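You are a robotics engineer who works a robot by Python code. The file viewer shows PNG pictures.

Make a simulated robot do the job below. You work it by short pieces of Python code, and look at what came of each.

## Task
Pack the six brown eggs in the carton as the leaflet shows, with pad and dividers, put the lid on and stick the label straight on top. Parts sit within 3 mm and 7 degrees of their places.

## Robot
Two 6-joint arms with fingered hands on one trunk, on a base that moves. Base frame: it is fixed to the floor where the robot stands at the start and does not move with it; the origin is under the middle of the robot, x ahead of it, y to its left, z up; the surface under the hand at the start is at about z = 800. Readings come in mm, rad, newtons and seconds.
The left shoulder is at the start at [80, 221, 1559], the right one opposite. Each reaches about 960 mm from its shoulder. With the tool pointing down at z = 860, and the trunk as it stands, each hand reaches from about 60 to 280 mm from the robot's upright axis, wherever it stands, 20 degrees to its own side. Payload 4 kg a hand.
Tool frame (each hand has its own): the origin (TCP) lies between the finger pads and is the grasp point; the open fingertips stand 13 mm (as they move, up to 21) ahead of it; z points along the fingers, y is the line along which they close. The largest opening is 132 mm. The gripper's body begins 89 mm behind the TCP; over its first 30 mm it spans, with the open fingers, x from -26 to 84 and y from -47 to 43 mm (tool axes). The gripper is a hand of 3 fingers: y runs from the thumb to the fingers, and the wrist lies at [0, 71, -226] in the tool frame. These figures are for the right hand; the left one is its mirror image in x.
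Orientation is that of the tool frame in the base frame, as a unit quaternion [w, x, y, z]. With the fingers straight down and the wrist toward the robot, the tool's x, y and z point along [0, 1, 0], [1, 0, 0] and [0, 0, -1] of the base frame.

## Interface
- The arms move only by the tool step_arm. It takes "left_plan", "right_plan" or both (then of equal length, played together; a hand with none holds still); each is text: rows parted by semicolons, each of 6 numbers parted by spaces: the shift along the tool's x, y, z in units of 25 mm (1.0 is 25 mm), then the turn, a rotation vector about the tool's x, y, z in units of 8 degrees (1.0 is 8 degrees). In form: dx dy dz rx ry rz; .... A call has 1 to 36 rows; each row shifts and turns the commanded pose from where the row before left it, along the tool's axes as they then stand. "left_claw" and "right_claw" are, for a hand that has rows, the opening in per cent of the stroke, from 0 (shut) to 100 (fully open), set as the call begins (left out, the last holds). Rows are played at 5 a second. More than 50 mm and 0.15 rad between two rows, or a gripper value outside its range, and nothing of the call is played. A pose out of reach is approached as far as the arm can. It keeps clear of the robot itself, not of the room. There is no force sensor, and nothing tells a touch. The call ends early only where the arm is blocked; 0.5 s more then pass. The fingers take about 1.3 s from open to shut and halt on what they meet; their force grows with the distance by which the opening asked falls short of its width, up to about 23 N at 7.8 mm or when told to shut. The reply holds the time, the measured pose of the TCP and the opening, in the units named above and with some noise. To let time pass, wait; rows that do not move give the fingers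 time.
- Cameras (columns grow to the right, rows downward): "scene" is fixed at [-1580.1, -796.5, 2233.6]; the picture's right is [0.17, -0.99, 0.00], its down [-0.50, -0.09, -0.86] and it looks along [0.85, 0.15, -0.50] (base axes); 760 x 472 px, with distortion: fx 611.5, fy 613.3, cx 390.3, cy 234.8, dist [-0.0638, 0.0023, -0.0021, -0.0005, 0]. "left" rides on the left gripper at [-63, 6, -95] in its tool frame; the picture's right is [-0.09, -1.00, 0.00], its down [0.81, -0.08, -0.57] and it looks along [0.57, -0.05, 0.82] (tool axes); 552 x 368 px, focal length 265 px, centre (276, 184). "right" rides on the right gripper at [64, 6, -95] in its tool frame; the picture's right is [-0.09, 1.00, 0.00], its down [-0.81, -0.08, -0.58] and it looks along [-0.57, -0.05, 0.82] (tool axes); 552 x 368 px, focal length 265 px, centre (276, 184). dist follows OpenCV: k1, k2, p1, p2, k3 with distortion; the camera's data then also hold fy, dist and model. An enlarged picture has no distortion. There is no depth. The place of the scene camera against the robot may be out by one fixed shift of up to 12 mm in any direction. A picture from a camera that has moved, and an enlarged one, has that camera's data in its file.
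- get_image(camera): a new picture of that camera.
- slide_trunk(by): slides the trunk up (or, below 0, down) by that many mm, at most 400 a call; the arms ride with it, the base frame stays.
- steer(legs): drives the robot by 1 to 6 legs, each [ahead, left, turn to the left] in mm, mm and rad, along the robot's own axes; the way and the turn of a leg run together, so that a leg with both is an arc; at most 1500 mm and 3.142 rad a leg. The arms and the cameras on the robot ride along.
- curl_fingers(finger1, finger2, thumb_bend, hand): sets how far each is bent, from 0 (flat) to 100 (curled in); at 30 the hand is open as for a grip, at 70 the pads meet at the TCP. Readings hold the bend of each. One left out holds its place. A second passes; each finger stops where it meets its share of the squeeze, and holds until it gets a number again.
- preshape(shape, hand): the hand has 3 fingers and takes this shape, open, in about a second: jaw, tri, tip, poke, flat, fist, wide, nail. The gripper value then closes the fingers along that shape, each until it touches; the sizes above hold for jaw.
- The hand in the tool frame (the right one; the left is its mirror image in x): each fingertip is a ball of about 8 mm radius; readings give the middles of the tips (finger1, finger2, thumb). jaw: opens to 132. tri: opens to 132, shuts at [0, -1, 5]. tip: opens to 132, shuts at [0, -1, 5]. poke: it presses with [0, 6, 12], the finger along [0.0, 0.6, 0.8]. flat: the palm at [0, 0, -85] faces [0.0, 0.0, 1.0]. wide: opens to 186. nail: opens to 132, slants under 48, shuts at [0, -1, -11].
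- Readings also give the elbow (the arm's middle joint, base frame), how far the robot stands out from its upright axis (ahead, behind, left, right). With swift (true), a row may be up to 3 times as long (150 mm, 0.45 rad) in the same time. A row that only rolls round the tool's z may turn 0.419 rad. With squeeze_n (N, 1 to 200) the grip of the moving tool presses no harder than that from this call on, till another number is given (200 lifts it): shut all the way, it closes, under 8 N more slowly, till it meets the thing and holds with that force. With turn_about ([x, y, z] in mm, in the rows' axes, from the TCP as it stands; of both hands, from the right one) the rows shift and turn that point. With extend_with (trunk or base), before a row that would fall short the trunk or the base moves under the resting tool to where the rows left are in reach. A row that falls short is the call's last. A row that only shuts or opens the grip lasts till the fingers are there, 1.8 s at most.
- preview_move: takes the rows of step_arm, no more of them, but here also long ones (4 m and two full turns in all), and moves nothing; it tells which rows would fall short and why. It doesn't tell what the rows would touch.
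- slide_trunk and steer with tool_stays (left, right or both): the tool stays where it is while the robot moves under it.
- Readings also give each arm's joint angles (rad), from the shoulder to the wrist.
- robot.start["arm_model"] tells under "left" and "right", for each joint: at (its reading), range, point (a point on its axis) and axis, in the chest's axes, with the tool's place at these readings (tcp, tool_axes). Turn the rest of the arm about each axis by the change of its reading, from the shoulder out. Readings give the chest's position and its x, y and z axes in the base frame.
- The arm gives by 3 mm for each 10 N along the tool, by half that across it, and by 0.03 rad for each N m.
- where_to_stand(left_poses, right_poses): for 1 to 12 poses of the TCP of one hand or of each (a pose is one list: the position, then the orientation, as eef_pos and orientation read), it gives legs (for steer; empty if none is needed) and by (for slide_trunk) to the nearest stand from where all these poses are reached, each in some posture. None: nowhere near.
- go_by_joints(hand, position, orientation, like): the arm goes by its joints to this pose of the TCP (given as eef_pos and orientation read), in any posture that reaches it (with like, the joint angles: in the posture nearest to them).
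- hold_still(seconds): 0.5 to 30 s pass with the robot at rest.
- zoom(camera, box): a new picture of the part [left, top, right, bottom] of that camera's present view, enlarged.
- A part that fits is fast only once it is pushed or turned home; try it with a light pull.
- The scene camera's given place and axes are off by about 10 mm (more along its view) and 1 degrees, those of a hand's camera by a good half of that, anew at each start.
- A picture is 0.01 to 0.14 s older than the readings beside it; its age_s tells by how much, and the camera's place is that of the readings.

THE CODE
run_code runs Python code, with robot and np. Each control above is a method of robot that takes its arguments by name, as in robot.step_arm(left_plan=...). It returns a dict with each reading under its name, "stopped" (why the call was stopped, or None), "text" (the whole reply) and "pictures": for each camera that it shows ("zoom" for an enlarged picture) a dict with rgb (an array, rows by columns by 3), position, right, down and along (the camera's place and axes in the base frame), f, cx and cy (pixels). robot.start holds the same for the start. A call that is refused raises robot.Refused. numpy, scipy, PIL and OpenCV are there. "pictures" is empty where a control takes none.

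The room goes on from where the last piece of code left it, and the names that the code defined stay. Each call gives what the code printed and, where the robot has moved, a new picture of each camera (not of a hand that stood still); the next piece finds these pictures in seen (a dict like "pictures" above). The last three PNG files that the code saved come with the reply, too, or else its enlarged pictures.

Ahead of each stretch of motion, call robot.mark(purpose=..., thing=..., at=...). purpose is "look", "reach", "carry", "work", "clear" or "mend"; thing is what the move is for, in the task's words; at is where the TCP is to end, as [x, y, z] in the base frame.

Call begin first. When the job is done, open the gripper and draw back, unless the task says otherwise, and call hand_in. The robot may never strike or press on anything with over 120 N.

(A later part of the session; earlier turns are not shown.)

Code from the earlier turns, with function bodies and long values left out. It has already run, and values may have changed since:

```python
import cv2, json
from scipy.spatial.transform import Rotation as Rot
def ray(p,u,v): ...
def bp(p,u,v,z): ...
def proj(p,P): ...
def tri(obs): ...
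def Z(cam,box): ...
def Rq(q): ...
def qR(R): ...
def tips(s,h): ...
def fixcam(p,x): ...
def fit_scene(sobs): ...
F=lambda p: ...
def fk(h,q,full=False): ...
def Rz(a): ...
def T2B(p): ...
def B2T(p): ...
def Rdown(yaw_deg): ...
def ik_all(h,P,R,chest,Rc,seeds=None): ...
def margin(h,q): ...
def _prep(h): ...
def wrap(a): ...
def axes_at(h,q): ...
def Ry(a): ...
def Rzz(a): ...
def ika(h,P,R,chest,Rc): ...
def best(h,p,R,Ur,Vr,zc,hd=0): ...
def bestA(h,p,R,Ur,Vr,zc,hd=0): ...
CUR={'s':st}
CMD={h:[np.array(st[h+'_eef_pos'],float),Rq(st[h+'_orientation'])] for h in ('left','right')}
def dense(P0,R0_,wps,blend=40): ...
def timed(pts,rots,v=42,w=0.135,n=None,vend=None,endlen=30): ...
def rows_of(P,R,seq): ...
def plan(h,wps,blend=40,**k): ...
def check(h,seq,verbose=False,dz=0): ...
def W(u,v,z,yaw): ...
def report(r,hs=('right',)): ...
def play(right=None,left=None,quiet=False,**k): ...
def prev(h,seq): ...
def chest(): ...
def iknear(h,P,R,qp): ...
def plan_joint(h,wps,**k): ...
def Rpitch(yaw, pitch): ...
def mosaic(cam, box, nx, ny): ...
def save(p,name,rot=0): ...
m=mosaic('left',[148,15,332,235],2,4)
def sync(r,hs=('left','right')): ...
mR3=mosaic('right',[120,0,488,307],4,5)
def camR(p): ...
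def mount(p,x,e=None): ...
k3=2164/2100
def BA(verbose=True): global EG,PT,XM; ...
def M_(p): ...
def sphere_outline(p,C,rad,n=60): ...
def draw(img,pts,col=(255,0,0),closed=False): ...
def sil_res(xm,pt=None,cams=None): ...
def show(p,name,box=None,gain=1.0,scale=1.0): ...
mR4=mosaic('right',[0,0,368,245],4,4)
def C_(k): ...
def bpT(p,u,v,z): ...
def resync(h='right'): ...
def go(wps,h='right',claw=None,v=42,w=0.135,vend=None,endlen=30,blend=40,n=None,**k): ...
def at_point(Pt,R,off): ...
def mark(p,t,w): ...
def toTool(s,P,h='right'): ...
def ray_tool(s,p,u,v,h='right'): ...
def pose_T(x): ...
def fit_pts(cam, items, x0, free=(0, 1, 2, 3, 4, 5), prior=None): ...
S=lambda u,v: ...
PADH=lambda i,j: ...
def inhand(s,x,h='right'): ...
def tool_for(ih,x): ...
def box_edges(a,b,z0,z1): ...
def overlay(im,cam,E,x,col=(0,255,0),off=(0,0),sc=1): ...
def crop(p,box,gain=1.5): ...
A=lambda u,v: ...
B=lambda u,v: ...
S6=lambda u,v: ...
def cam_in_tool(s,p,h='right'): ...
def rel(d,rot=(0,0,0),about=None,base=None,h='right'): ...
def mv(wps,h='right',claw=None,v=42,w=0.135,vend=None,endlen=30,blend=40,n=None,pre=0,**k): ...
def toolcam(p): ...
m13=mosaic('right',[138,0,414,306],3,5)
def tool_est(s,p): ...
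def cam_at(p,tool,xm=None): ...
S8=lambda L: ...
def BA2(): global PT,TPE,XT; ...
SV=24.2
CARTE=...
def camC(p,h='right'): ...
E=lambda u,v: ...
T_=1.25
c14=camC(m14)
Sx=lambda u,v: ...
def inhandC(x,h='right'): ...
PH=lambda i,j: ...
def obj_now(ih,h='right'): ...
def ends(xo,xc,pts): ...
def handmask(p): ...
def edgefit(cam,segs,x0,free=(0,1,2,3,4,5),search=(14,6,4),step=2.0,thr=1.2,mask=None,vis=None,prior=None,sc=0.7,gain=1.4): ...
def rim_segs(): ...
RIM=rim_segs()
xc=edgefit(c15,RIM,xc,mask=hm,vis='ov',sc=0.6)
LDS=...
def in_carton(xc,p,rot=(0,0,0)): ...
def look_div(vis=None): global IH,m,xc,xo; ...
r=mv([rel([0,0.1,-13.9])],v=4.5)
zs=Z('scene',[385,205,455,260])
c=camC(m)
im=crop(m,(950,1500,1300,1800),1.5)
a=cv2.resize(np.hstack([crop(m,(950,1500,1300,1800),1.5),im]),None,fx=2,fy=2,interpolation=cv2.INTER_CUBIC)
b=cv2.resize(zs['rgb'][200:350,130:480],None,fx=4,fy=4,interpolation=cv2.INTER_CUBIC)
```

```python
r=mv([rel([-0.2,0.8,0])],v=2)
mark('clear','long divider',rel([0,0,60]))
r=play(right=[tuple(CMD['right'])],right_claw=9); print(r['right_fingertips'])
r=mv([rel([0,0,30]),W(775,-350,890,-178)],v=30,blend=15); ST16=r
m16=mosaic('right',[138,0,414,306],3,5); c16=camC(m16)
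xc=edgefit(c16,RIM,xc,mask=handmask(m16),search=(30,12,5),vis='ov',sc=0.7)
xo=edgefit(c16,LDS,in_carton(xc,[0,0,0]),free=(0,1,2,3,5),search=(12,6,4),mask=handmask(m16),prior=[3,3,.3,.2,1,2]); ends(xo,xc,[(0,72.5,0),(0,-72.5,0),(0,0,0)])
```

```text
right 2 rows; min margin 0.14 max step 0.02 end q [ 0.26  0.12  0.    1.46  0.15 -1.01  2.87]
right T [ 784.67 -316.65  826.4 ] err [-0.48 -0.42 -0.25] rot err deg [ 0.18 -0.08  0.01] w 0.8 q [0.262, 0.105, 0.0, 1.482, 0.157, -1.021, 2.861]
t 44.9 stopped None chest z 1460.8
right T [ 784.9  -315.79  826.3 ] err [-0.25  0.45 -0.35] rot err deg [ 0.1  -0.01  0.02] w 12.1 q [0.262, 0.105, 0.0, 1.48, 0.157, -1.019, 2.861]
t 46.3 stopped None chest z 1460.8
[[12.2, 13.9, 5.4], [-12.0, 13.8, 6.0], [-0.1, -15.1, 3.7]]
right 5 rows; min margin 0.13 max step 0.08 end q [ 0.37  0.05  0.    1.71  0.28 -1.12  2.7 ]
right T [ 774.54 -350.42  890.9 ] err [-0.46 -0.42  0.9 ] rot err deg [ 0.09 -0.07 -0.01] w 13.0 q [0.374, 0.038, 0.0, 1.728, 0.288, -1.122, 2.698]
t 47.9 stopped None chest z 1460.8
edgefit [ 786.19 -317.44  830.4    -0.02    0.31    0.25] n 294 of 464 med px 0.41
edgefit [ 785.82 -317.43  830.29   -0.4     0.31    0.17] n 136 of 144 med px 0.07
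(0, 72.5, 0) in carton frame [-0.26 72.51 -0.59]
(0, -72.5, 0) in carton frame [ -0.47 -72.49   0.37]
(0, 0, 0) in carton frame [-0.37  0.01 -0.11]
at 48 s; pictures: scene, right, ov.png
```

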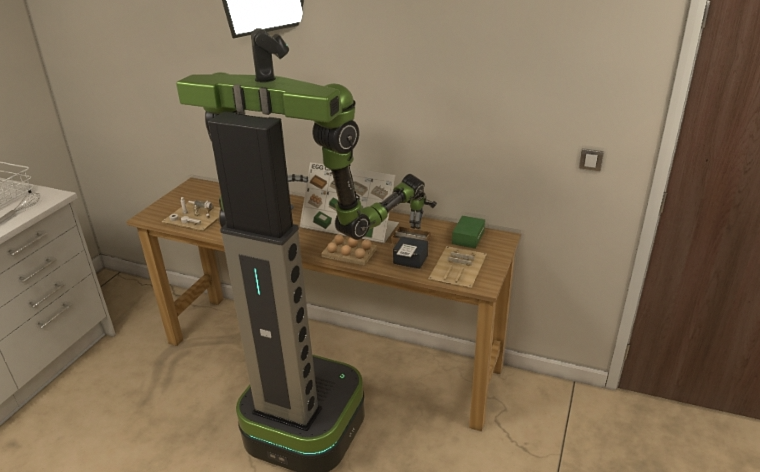

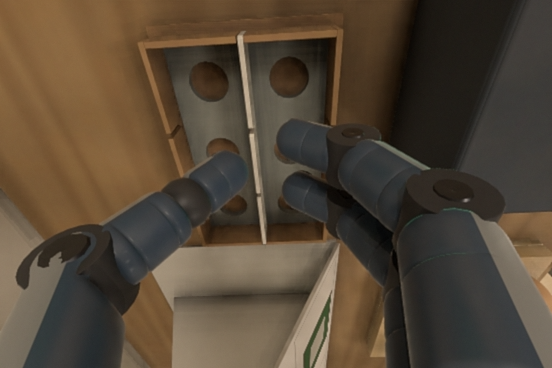

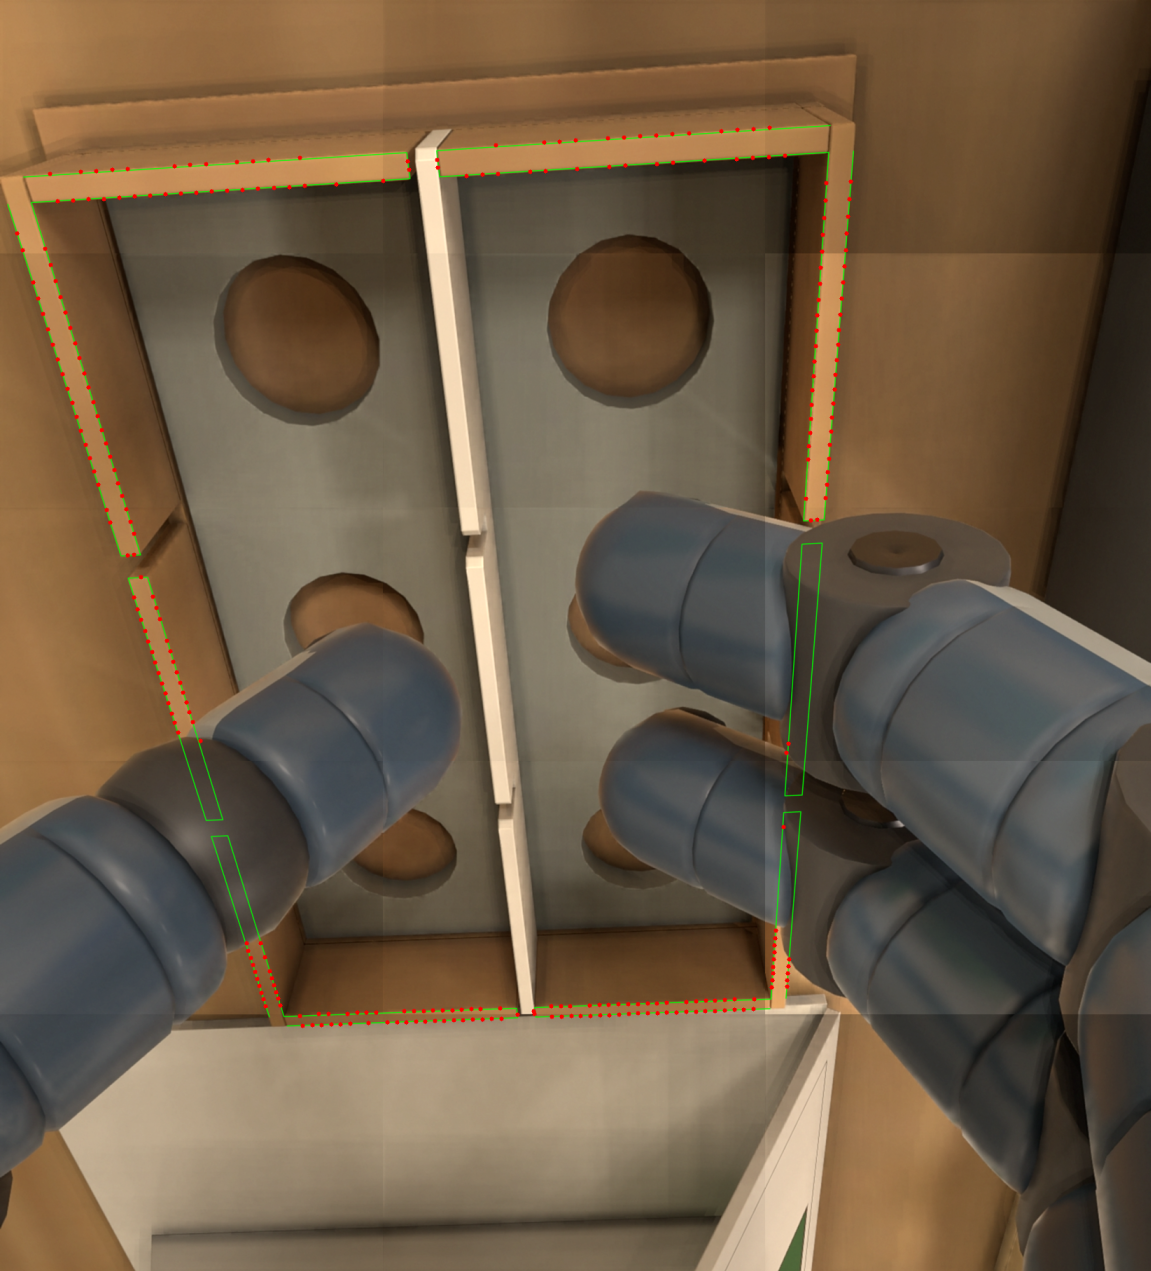

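```python
CART=xc.copy();CART[3:5]=0;CART[5]=0.2
cA=cam_at(m13,TPE['13']);cB=cam_at(mR4,TPE['4'])
for a,b in [((566,100),(308,383)),((588,310),(374,511)),((633,93),(352,375))]:
    X,e=tri([(cA,a[0]/.8,a[1]/.8),(cB,*b)]); print(B2T(X),e)
print('x2 right end',[bpT(c14,*Sx(u,v),827.7) for u,v in [(724,20),(755,22),(686,540),(711,540)]])
print('x2,x3 (view 4)',[bpT(cB,u,v,827.1) for u,v in [(514,333),(851,1052),(849,294),(1107,1031)]])
print('board z',[B2T(tri([(cA,482/.8,1166/.8),(cam_at(mR3,TPE['3']),396*k3,331*k3)])[0])])
def Rlean(yaw,lean): return Rdown(yaw)@Rot.from_rotvec([-np.radians(lean),0,0]).as_matrix()
print(B2T(Rlean(-180,6.5)[:,2]))
for p,y in [((713,-596,827),-179),((810,-293,830),-90),((810,-293,870),-90),((810,-342,870),-90)]:
    q=iknear('right',T2B(p),Rlean(y,6.5),np.array(CUR['s']['right_joint angles'])); print(p,q,margin('right',q))
```

```text
[ 751.63 -616.49  813.04] [0.3, 0.3]
[ 751.71 -600.63  813.37] [0.0, 0.0]
[ 746.08 -616.65  812.43] [0.1, 0.1]
x2 right end [array([ 715.89, -623.57,  827.7 ]), array([ 713.22, -623.23,  827.7 ]), array([ 715.  , -575.48,  827.7 ]), array([ 712.23, -575.28,  827.7 ])]
x2,x3 (view 4) [array([ 713.71, -621.1 ,  827.1 ]), array([ 712.59, -520.83,  827.1 ]), array([ 673.8 , -621.72,  827.1 ]), array([ 672.78, -521.2 ,  827.1 ])]
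board z [array([ 782.32, -480.36,  805.69])]
[-0.11 -0.   -0.99]
(713, -596, 827) [ 0.86  0.39  0.    1.09  0.49 -1.12  2.14] 0.8655608838094144
(810, -293, 830) [ 0.27  0.33  0.    1.19  0.57 -1.67  1.32] 0.33905648446985004
(810, -293, 870) [ 0.27  0.32  0.    1.32  0.58 -1.77  1.39] 0.23571234301332455
(810, -342, 870) [ 0.36  0.36  0.    1.26  0.56 -1.8   1.3 ] 0.20362396212936185
at 48 s; pictures: none, as the robot has not moved
```

```python
OFFD=[0,-0.4,3.85]; Rg=Rlean(-178.9,6.5)
wg=at_point([714.05,-597.4,823.3],Rg,OFFD)
mark('reach','cross divider',wg)
r=mv([at_point([735,-520,885],Rg,OFFD),at_point([714.05,-597.4,870],Rg,OFFD),wg],blend=22,vend=10,endlen=15); ST17=r
print(r['right_fingertips'])
m17=mosaic('right',[184,0,460,368],3,6); c17=camC(m17); CD=50.2
CDS=[((s_*T_,-CD,0),(s_*T_,CD,0)) for s_ in(1,-1)]+[((-T_,v,0),(T_,v,0)) for v in (-CD,CD)]
xo=edgefit(c17,CDS,[713.55,-573.2,827.7,0,0,1.1],free=(0,1,2,5),search=(25,8,4),prior=[3,3,1,.2,1,2],step=1,vis='ov',sc=.6)
```

```text
right 11 rows; min margin 0.34 max step 0.11 end q [ 0.86  0.39  0.    1.08  0.49 -1.12  2.13]
right T [ 713.37 -596.46  827.6 ] err [-0.72  0.93  0.43] rot err deg [ 0.16 -0.05  0.05] w 13.0 q [0.862, 0.38, 0.0, 1.107, 0.49, -1.134, 2.133]
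t 51.1 stopped None chest z 1462.1
[[12.2, 13.9, 5.4], [-12.0, 13.8, 6.0], [-0.1, -15.1, 3.7]]
edgefit [ 713.9  -572.5   828.      0.      0.      0.64] n 184 of 204 med px 0.18
at 51 s; pictures: scene, right, ov.png
```

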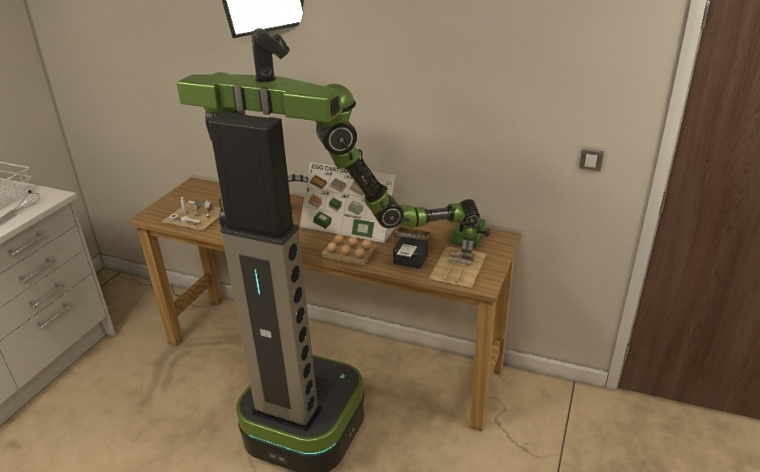

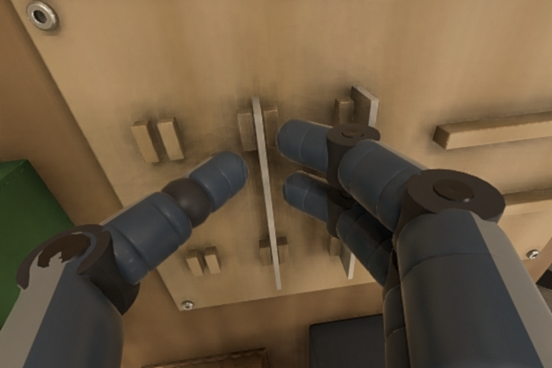

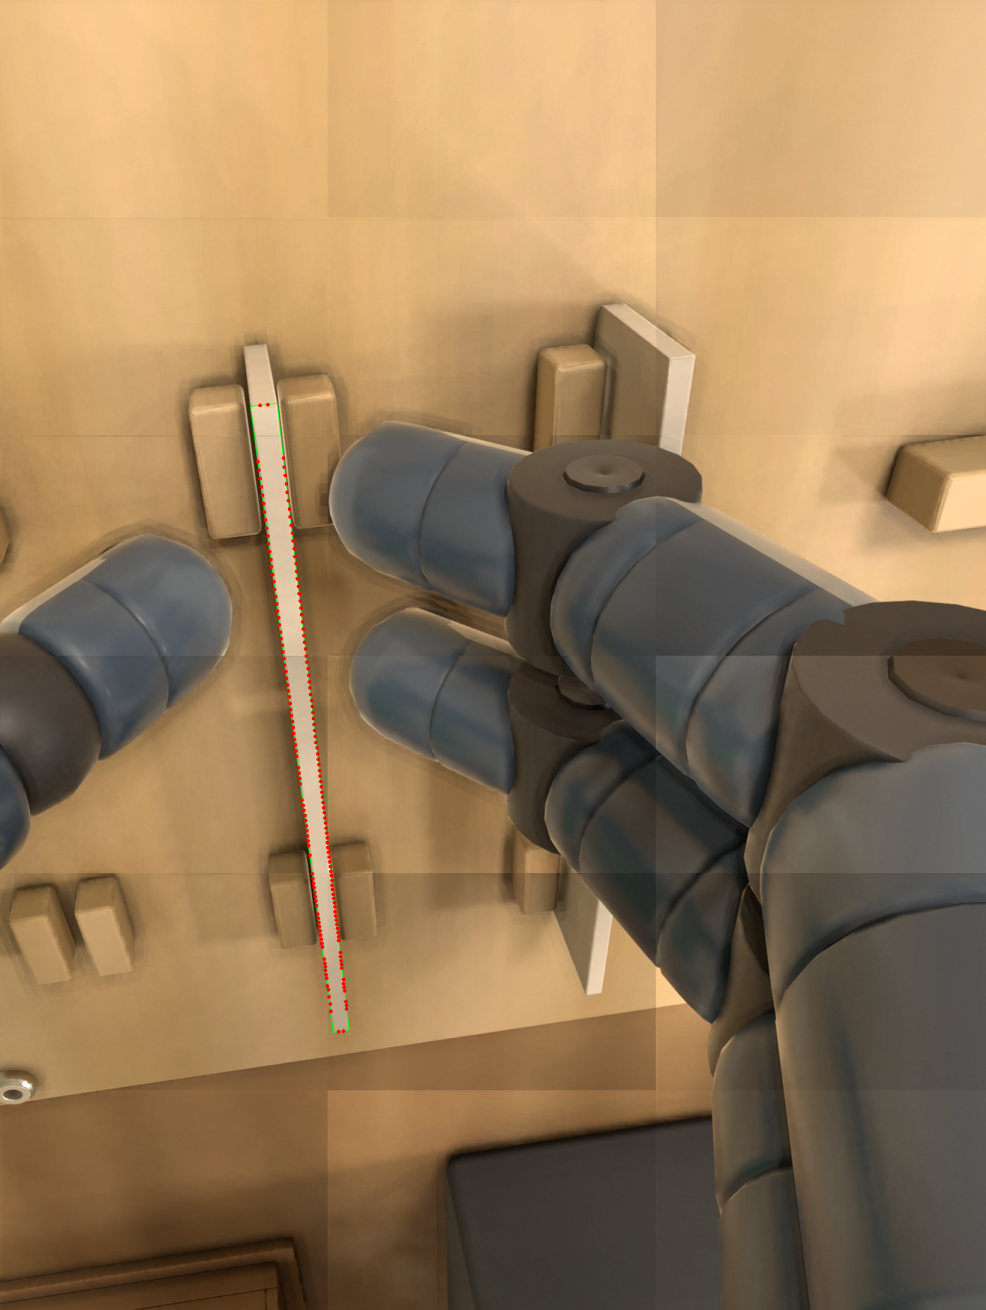

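```python
S6=lambda u,v:(u/.6,v/.6)
X3=[bpT(c17,*S6(u,v),828) for u,v in [(681,356.5),(594.5,993.5)]]; print(X3)
P,R=pose_T(xo); print(proj(c17,P+R@np.array([T_,-CD,-20]))*.6,proj(c17,P+R@np.array([-T_,-CD,-20]))*.6)
IH=inhandC(xo)
r=play(right=[tuple(CMD['right'])],right_claw=0,squeeze_n=14); print(r['right_fingertips'])
def cross_path(v):
    tgt=in_carton(CART,[0,v,25],(0,0,90)); o=obj_now(IH)
    a=o.copy();a[2]+=32
    return [tool_for(IH,a),tool_for(IH,[755,-470,872,0,0,30]),tool_for(IH,[tgt[0]+3,tgt[1]-25,872,0,0,85]),tool_for(IH,tgt+[0,0,10,0,0,0]),tool_for(IH,tgt)]
mark('carry','cross divider',tool_for(IH,in_carton(CART,[0,SV,0],(0,0,90))))
s=plan('right',cross_path(SV),blend=14,vend=8,endlen=6)
s0=plan('right',[rel([0,0,10])],v=8)
r=play(right=s0[:-1]+[x for x in s if x[0][2]>s0[-2][0][2]+4 or np.linalg.norm(x[0][:2]-s0[0][0][:2])>5]); ST18=r
print(r['right_fingertips'])
m=mosaic('right',[0,0,460,368],5,6); show(m,'ov',gain=1.3,scale=0.6)
zs=Z('scene',[385,205,455,260]); save(zs,'zs')
```

```text
[array([ 674.51, -623.03,  828.  ]), array([ 673.14, -522.49,  828.  ])]
[241.87 341.89] [264.41 339.29]
right T [ 713.19 -596.6   827.3 ] err [-0.9   0.8   0.13] rot err deg [ 0.16 -0.05  0.05] w 0.1 q [0.862, 0.38, 0.0, 1.105, 0.49, -1.134, 2.133]
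t 52.3 stopped None chest z 1462.0
[[11.7, 8.2, 6.7], [-12.7, 7.0, 4.3], [0.3, -8.6, 4.5]]
right T [ 811.31 -294.45  853.9 ] err [ 0.31 -1.2  -0.67] rot err deg [ 0.19 -0.24  0.17] w 0.1 q [0.271, 0.309, 0.0, 1.292, 0.572, -1.745, 1.349]
t 57.1 stopped None chest z 1461.6
[[12.3, 6.8, 4.8], [-12.7, 7.0, 4.3], [0.1, -7.5, 3.5]]
at 57 s; pictures: scene, right, ov.png, zs.png
```

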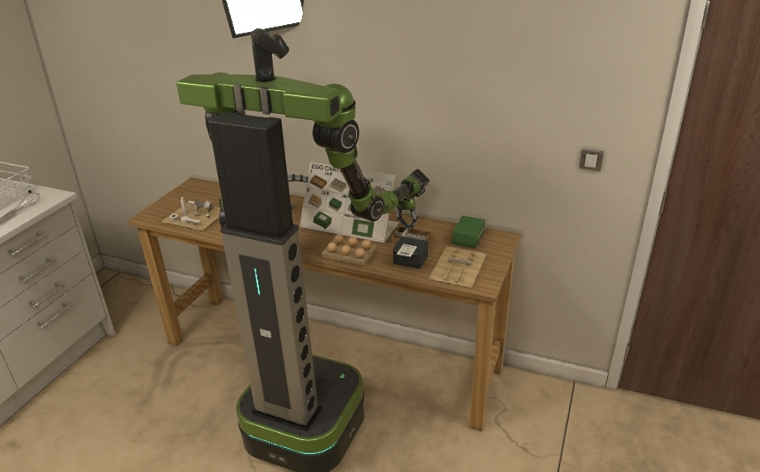

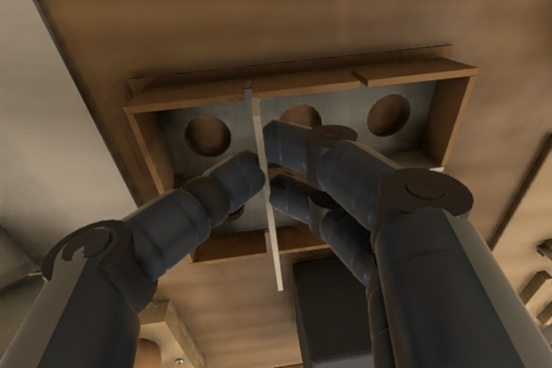

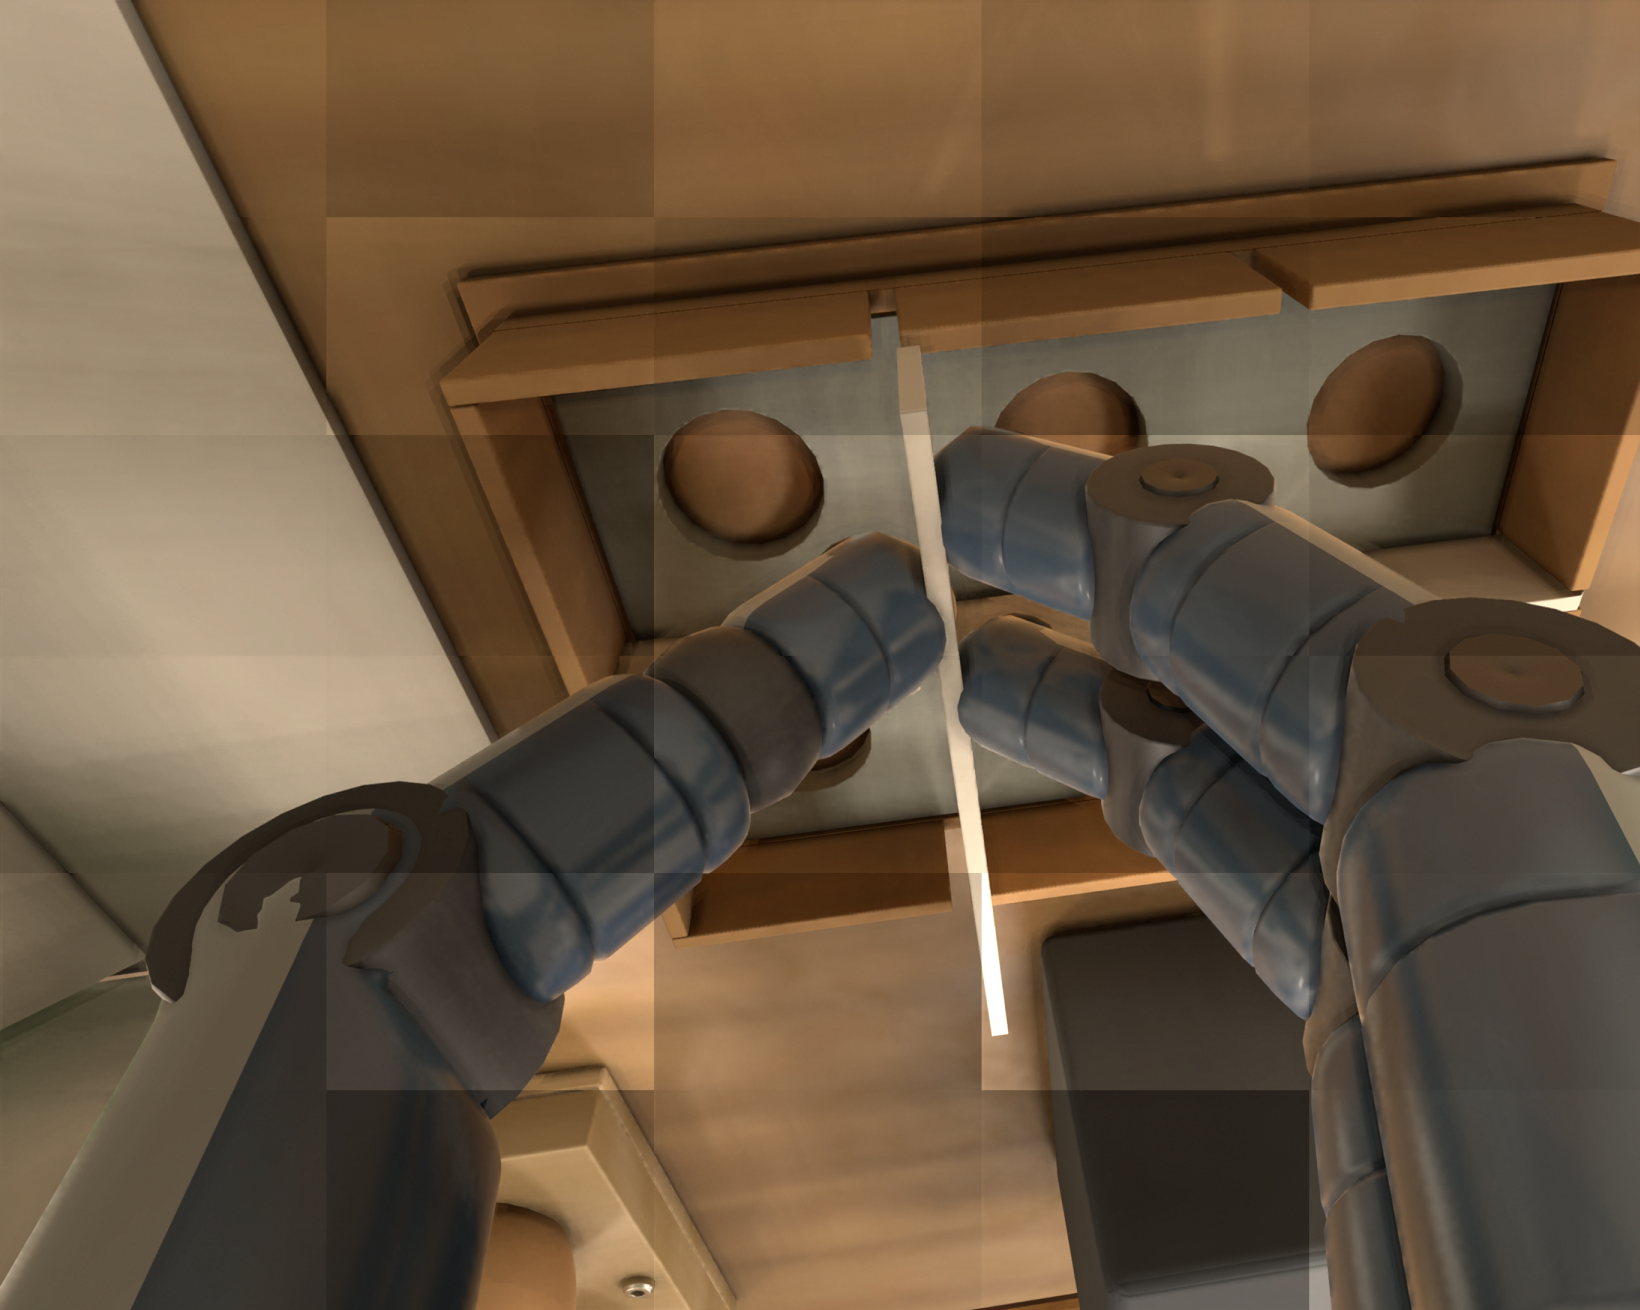

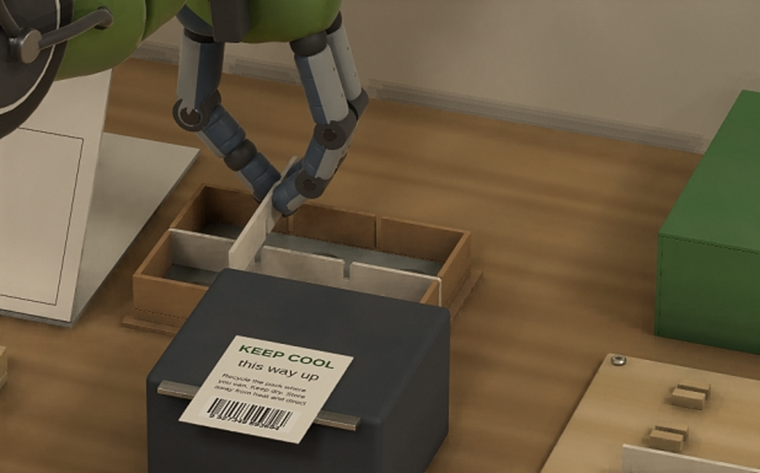

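```python
PN=[(np.array(P_,float)/.6-[m['cx'],m['cy']])/m['f'] for P_ in ([(930,460),(970,420),(1100,450),(1180,435),(1280,470),(1420,595),(1640,600),(1900,800),(1900,1400),(1300,1400),(1300,1030),(1100,810),(955,740)],[(945,600),(900,530),(820,540),(720,620),(610,670),(420,775),(300,790),(140,920),(-20,1300),(-20,1400),(510,1400),(505,1130),(600,970),(760,830),(950,680)])]
def closedmask(p):
    k=np.zeros(p['rgb'].shape[:2],np.uint8); cv2.fillPoly(k,[(q*p['f']+[p['cx'],p['cy']]).astype(np.int32) for q in PN],1); return cv2.dilate(k,np.ones((15,15),np.uint8))>0
HD=19.0
CDS2=CDS+[((s_*T_,-CD,0),(s_*T_,-CD,-HD)) for s_ in(1,-1)]+[((-T_,-CD,-HD),(T_,-CD,-HD))]
def fit_cross(v,first=False,vis='ov'):
    global xc,xo,IH
    c=camC(m)
    xc=edgefit(c,RIM,xc,mask=closedmask(m),search=(35,12,5) if first else (15,6,4),vis=None)
    xo=edgefit(c,CDS2,obj_now(IH),search=(22,8,4),prior=[3,3,1,1,1,2],step=1); IH=inhandC(xo)
    P,R=pose_T(xo);Pc,Rc=pose_T(xc)
    for p in [(0,-48.5,-HD),(0,48.5,-HD),(0,-48.5,0),(0,48.5,0),(0,0,0)]: print(p,'->',Rc.T@(P+R@np.array(p)-Pc)-[0,v,0])
    im=crop(m,(1250,350,1950,1850),1.5); overlay(im,c,RIM,xc,off=(1250,350)); overlay(im,c,CDS2,xo,(255,0,0),off=(1250,350)); show(np.hstack([crop(m,(1250,350,1950,1850),1.5),im]),vis)
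xc=CART.copy(); fit_cross(SV,True)
```

```text
edgefit [ 786.23 -314.9   831.36   -0.28    0.23    0.05] n 240 of 464 med px 0.25
edgefit [ 786.26 -293.41  857.01   -1.7     0.51   90.9 ] n 197 of 244 med px 0.33
(0, -48.5, -19.0) -> [48.76 -2.48  7.59]
(0, 48.5, -19.0) -> [-48.22  -3.94   5.93]
(0, -48.5, 0) -> [48.42 -2.1  26.59]
(0, 48.5, 0) -> [-48.55  -3.57  24.93]
(0, 0, 0) -> [-0.06 -2.83 25.76]
at 57 s; pictures: ov.png
```

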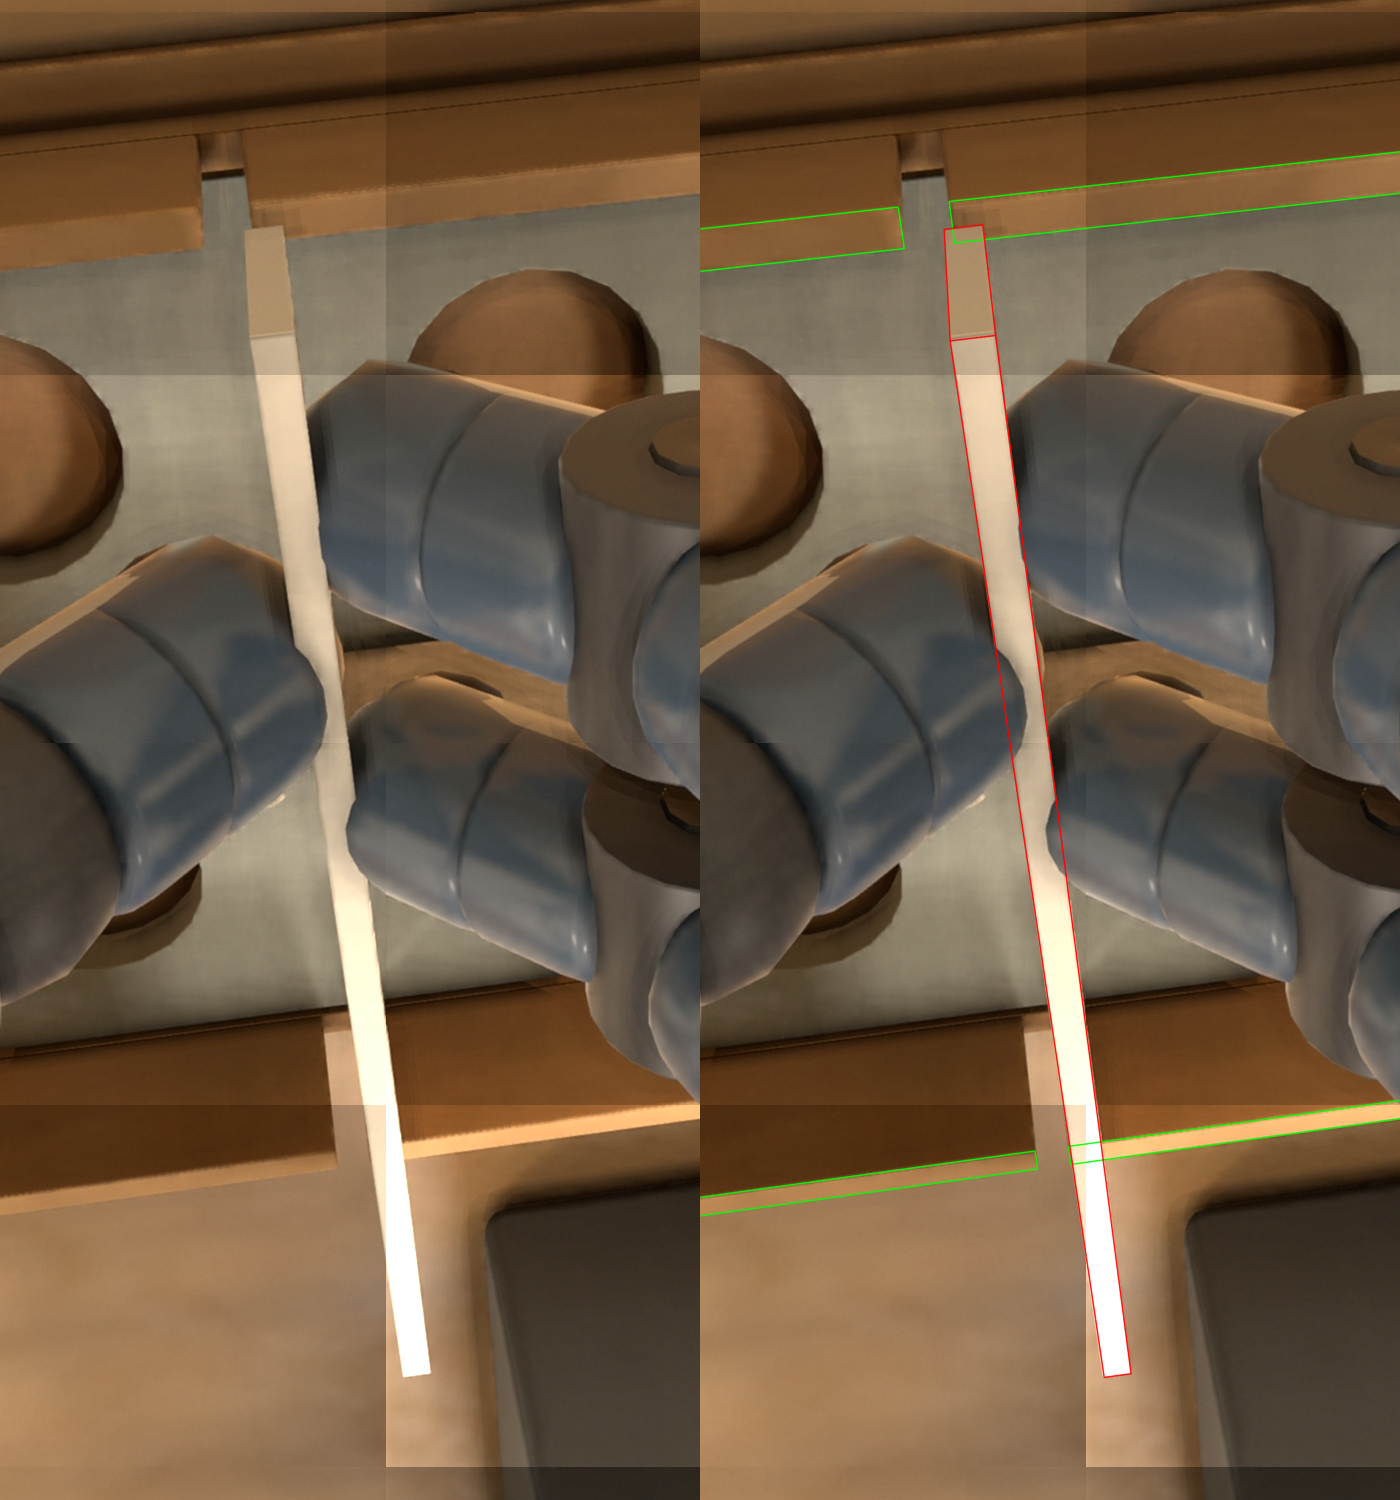

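```python
r=mv([tool_for(IH,in_carton(xc,[0,SV,21.8],(0,0,90)))],v=4,n=2)
m=mosaic('right',[0,0,460,368],5,6); fit_cross(SV)
```

```text
right 3 rows; min margin 0.27 max step 0.04 end q [ 0.27  0.34  0.    1.23  0.59 -1.73  1.36]
right T [ 809.77 -290.37  850.6 ] err [-1.23  0.38  0.43] rot err deg [ 0.1  -0.14 -0.06] w 0.1 q [0.269, 0.318, 0.0, 1.265, 0.586, -1.74, 1.367]
t 58.2 stopped None chest z 1461.6
edgefit [ 786.61 -315.16  830.43   -0.04    0.21    0.03] n 191 of 464 med px 0.20
edgefit [ 786.41 -290.59  853.18   -0.13    0.28   90.03] n 204 of 244 med px 0.25
(0, -48.5, -19.0) -> [48.27  0.29  3.86]
(0, 48.5, -19.0) -> [-48.73   0.28   3.67]
(0, -48.5, 0) -> [48.23  0.36 22.86]
(0, 48.5, 0) -> [-48.77   0.35  22.67]
(0, 0, 0) -> [-0.27  0.36 22.77]
at 58 s; pictures: scene, right, ov.png
```

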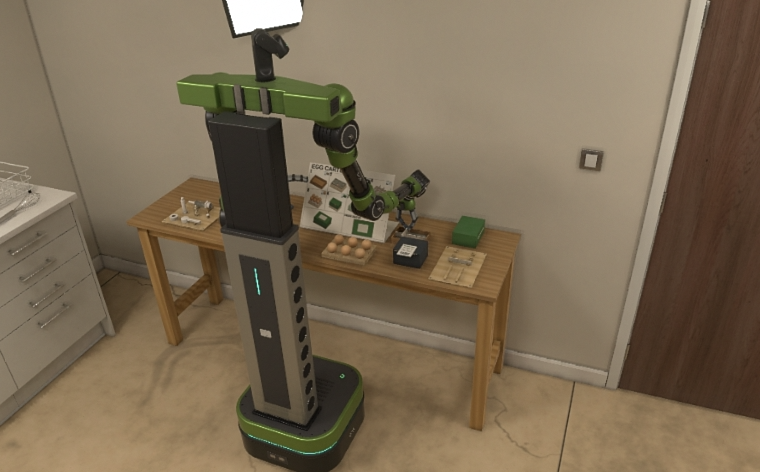

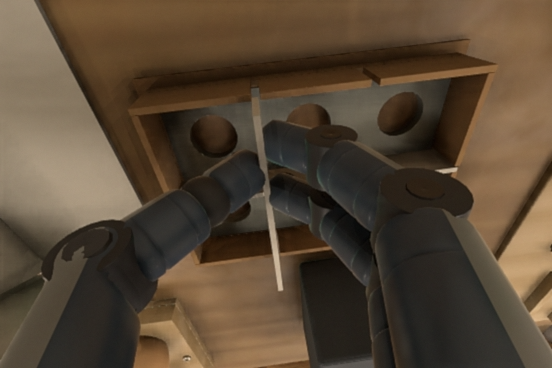

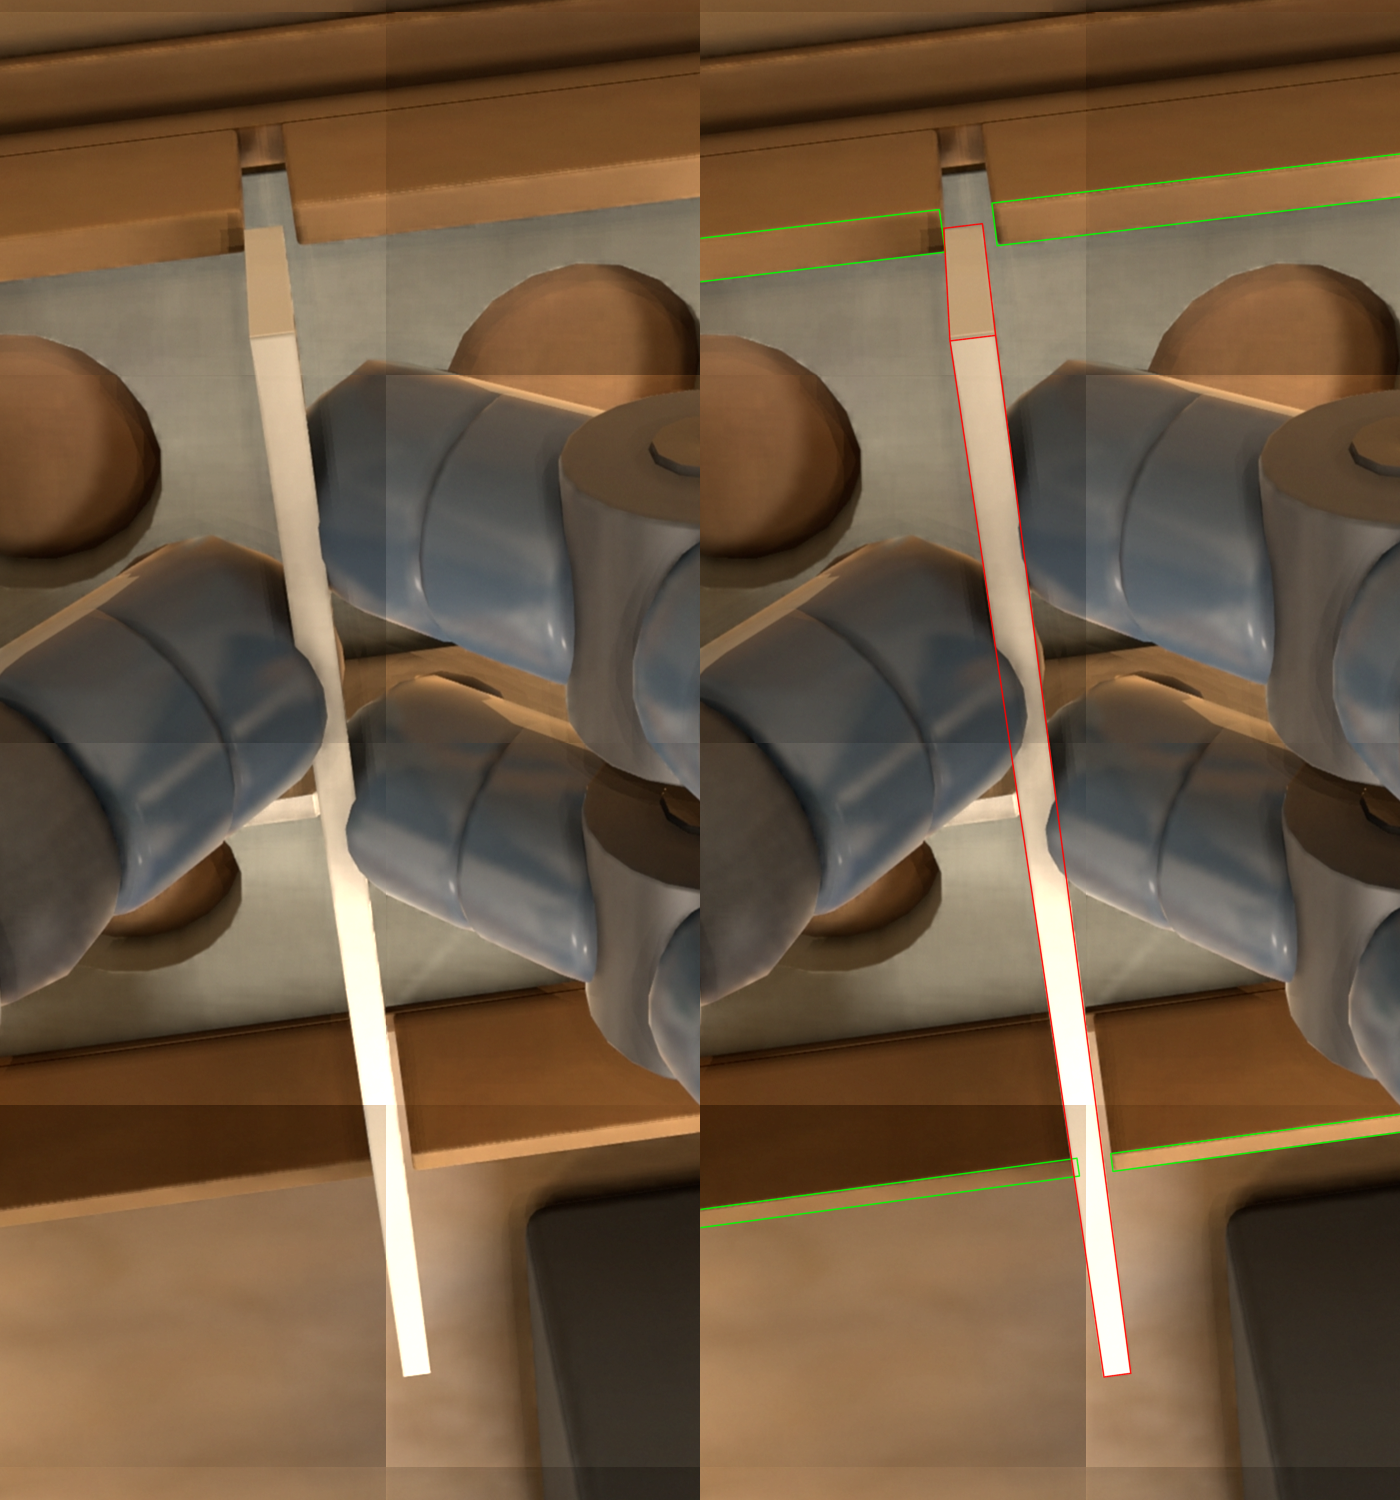

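```python
r=mv([rel([0.05,-0.3,-2]),rel([0.05,-0.3,-11])],v=3,blend=0); print(r['right_fingertips'])
m=mosaic('right',[0,0,460,368],5,6); fit_cross(SV); zs=Z('scene',[385,205,455,260]); save(zs,'zs')
```

```text
right 6 rows; min margin 0.28 max step 0.04 end q [ 0.27  0.34  0.    1.19  0.58 -1.7   1.34]
right T [ 811.32 -291.49  839.2 ] err [ 0.27 -0.43  0.03] rot err deg [ 0.1  -0.14 -0.06] w 0.3 q [0.272, 0.325, 0.0, 1.223, 0.583, -1.71, 1.346]
t 59.6 stopped None chest z 1461.6
[[12.3, 6.8, 4.8], [-12.7, 7.0, 4.3], [0.1, -7.5, 3.5]]
edgefit [ 786.58 -314.75  829.97   -0.09    0.22    0.03] n 186 of 464 med px 0.23
edgefit [ 786.31 -290.56  842.12    0.39    0.71   89.53] n 206 of 244 med px 0.12
(0, -48.5, -19.0) -> [48.03 -0.48 -7.22]
(0, 48.5, -19.0) -> [-48.97   0.36  -6.41]
(0, -48.5, 0) -> [48.19 -0.44 11.77]
(0, 48.5, 0) -> [-48.81   0.4   12.59]
(0, 0, 0) -> [-0.31 -0.02 12.18]
at 60 s; pictures: scene, right, ov.png, zs.png
```

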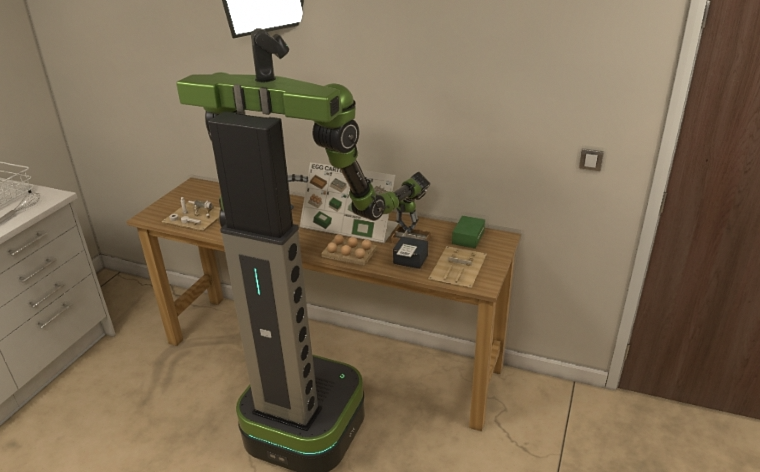

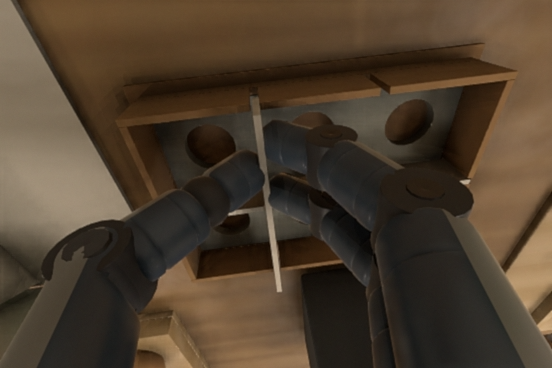

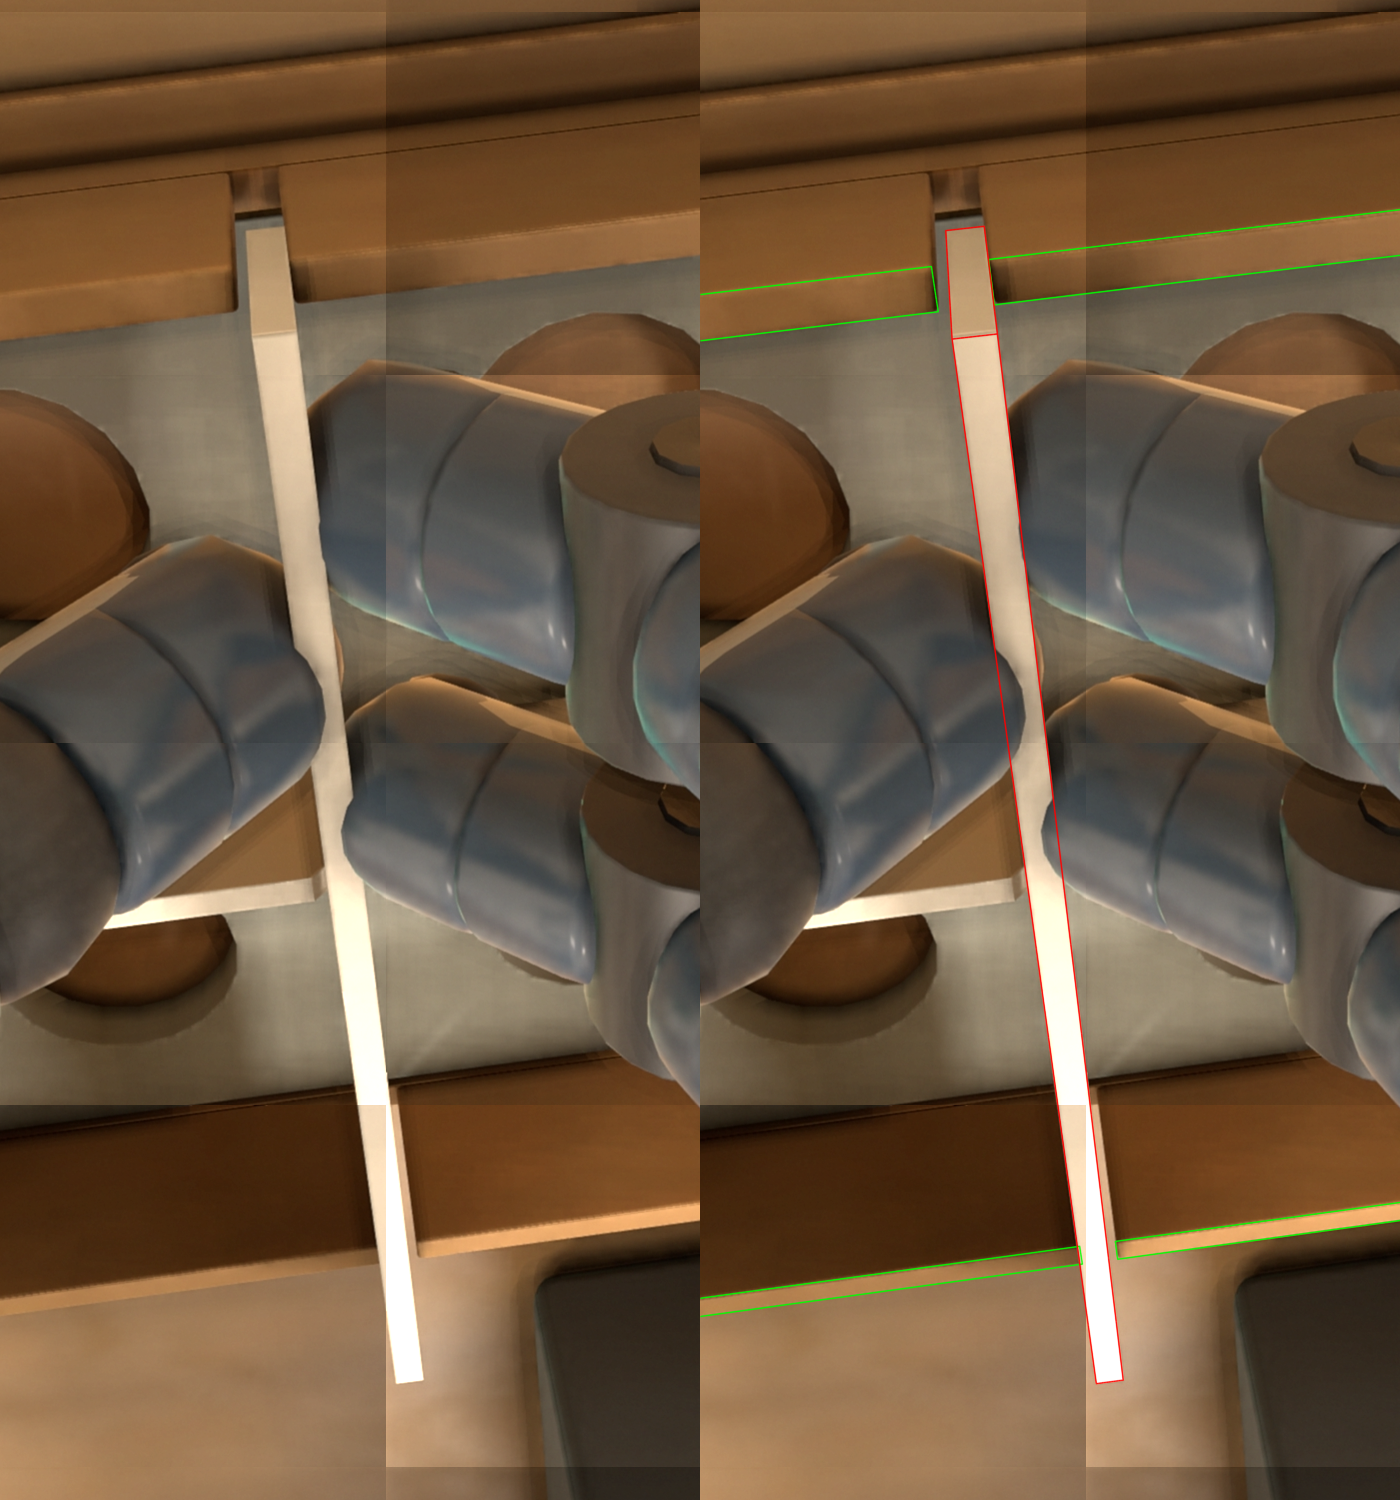

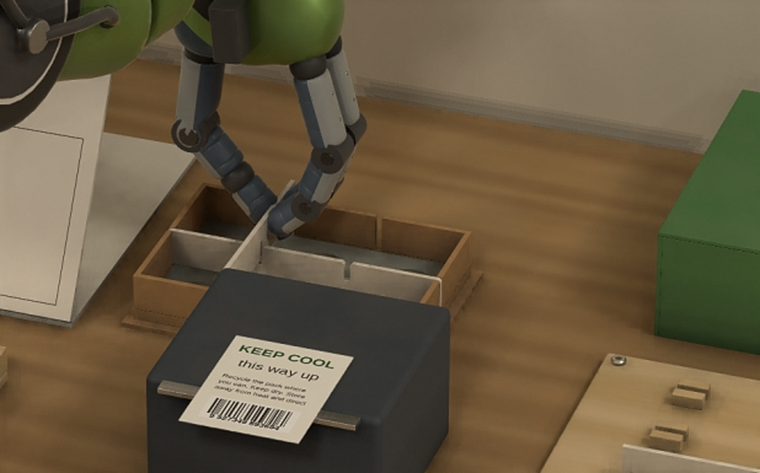

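```python
r=mv([rel([0,0,-12.4],(0,-0.3,0.3),about=xo[:3])],v=3.5); print(r['right_fingertips'])
m=mosaic('right',[0,0,460,368],5,6); fit_cross(SV); zs=Z('scene',[385,205,455,260]); save(zs,'zs')
```

```text
right 6 rows; min margin 0.31 max step 0.04 end q [ 0.27  0.35  0.    1.15  0.58 -1.67  1.31]
right T [ 810.46 -290.74  827.8 ] err [-0.61  0.18  0.9 ] rot err deg [ 0.1   0.16 -0.36] w 0.3 q [0.271, 0.326, 0.0, 1.185, 0.581, -1.681, 1.326]
t 61.1 stopped None chest z 1461.6
[[12.3, 6.8, 4.8], [-12.7, 7.0, 4.3], [0.1, -7.5, 3.5]]
edgefit [ 787.13 -314.63  829.27   -0.08   -0.1    -0.  ] n 175 of 464 med px 0.32
edgefit [ 786.36 -290.46  829.79   -0.21    0.25   89.67] n 214 of 244 med px 0.13
(0, -48.5, -19.0) -> [ 47.68  -0.38 -18.55]
(0, 48.5, -19.0) -> [-49.32   0.17 -18.33]
(0, -48.5, 0) -> [47.73 -0.31  0.45]
(0, 48.5, 0) -> [-49.27   0.24   0.67]
(0, 0, 0) -> [-0.77 -0.03  0.56]
at 61 s; pictures: scene, right, ov.png, zs.png
```

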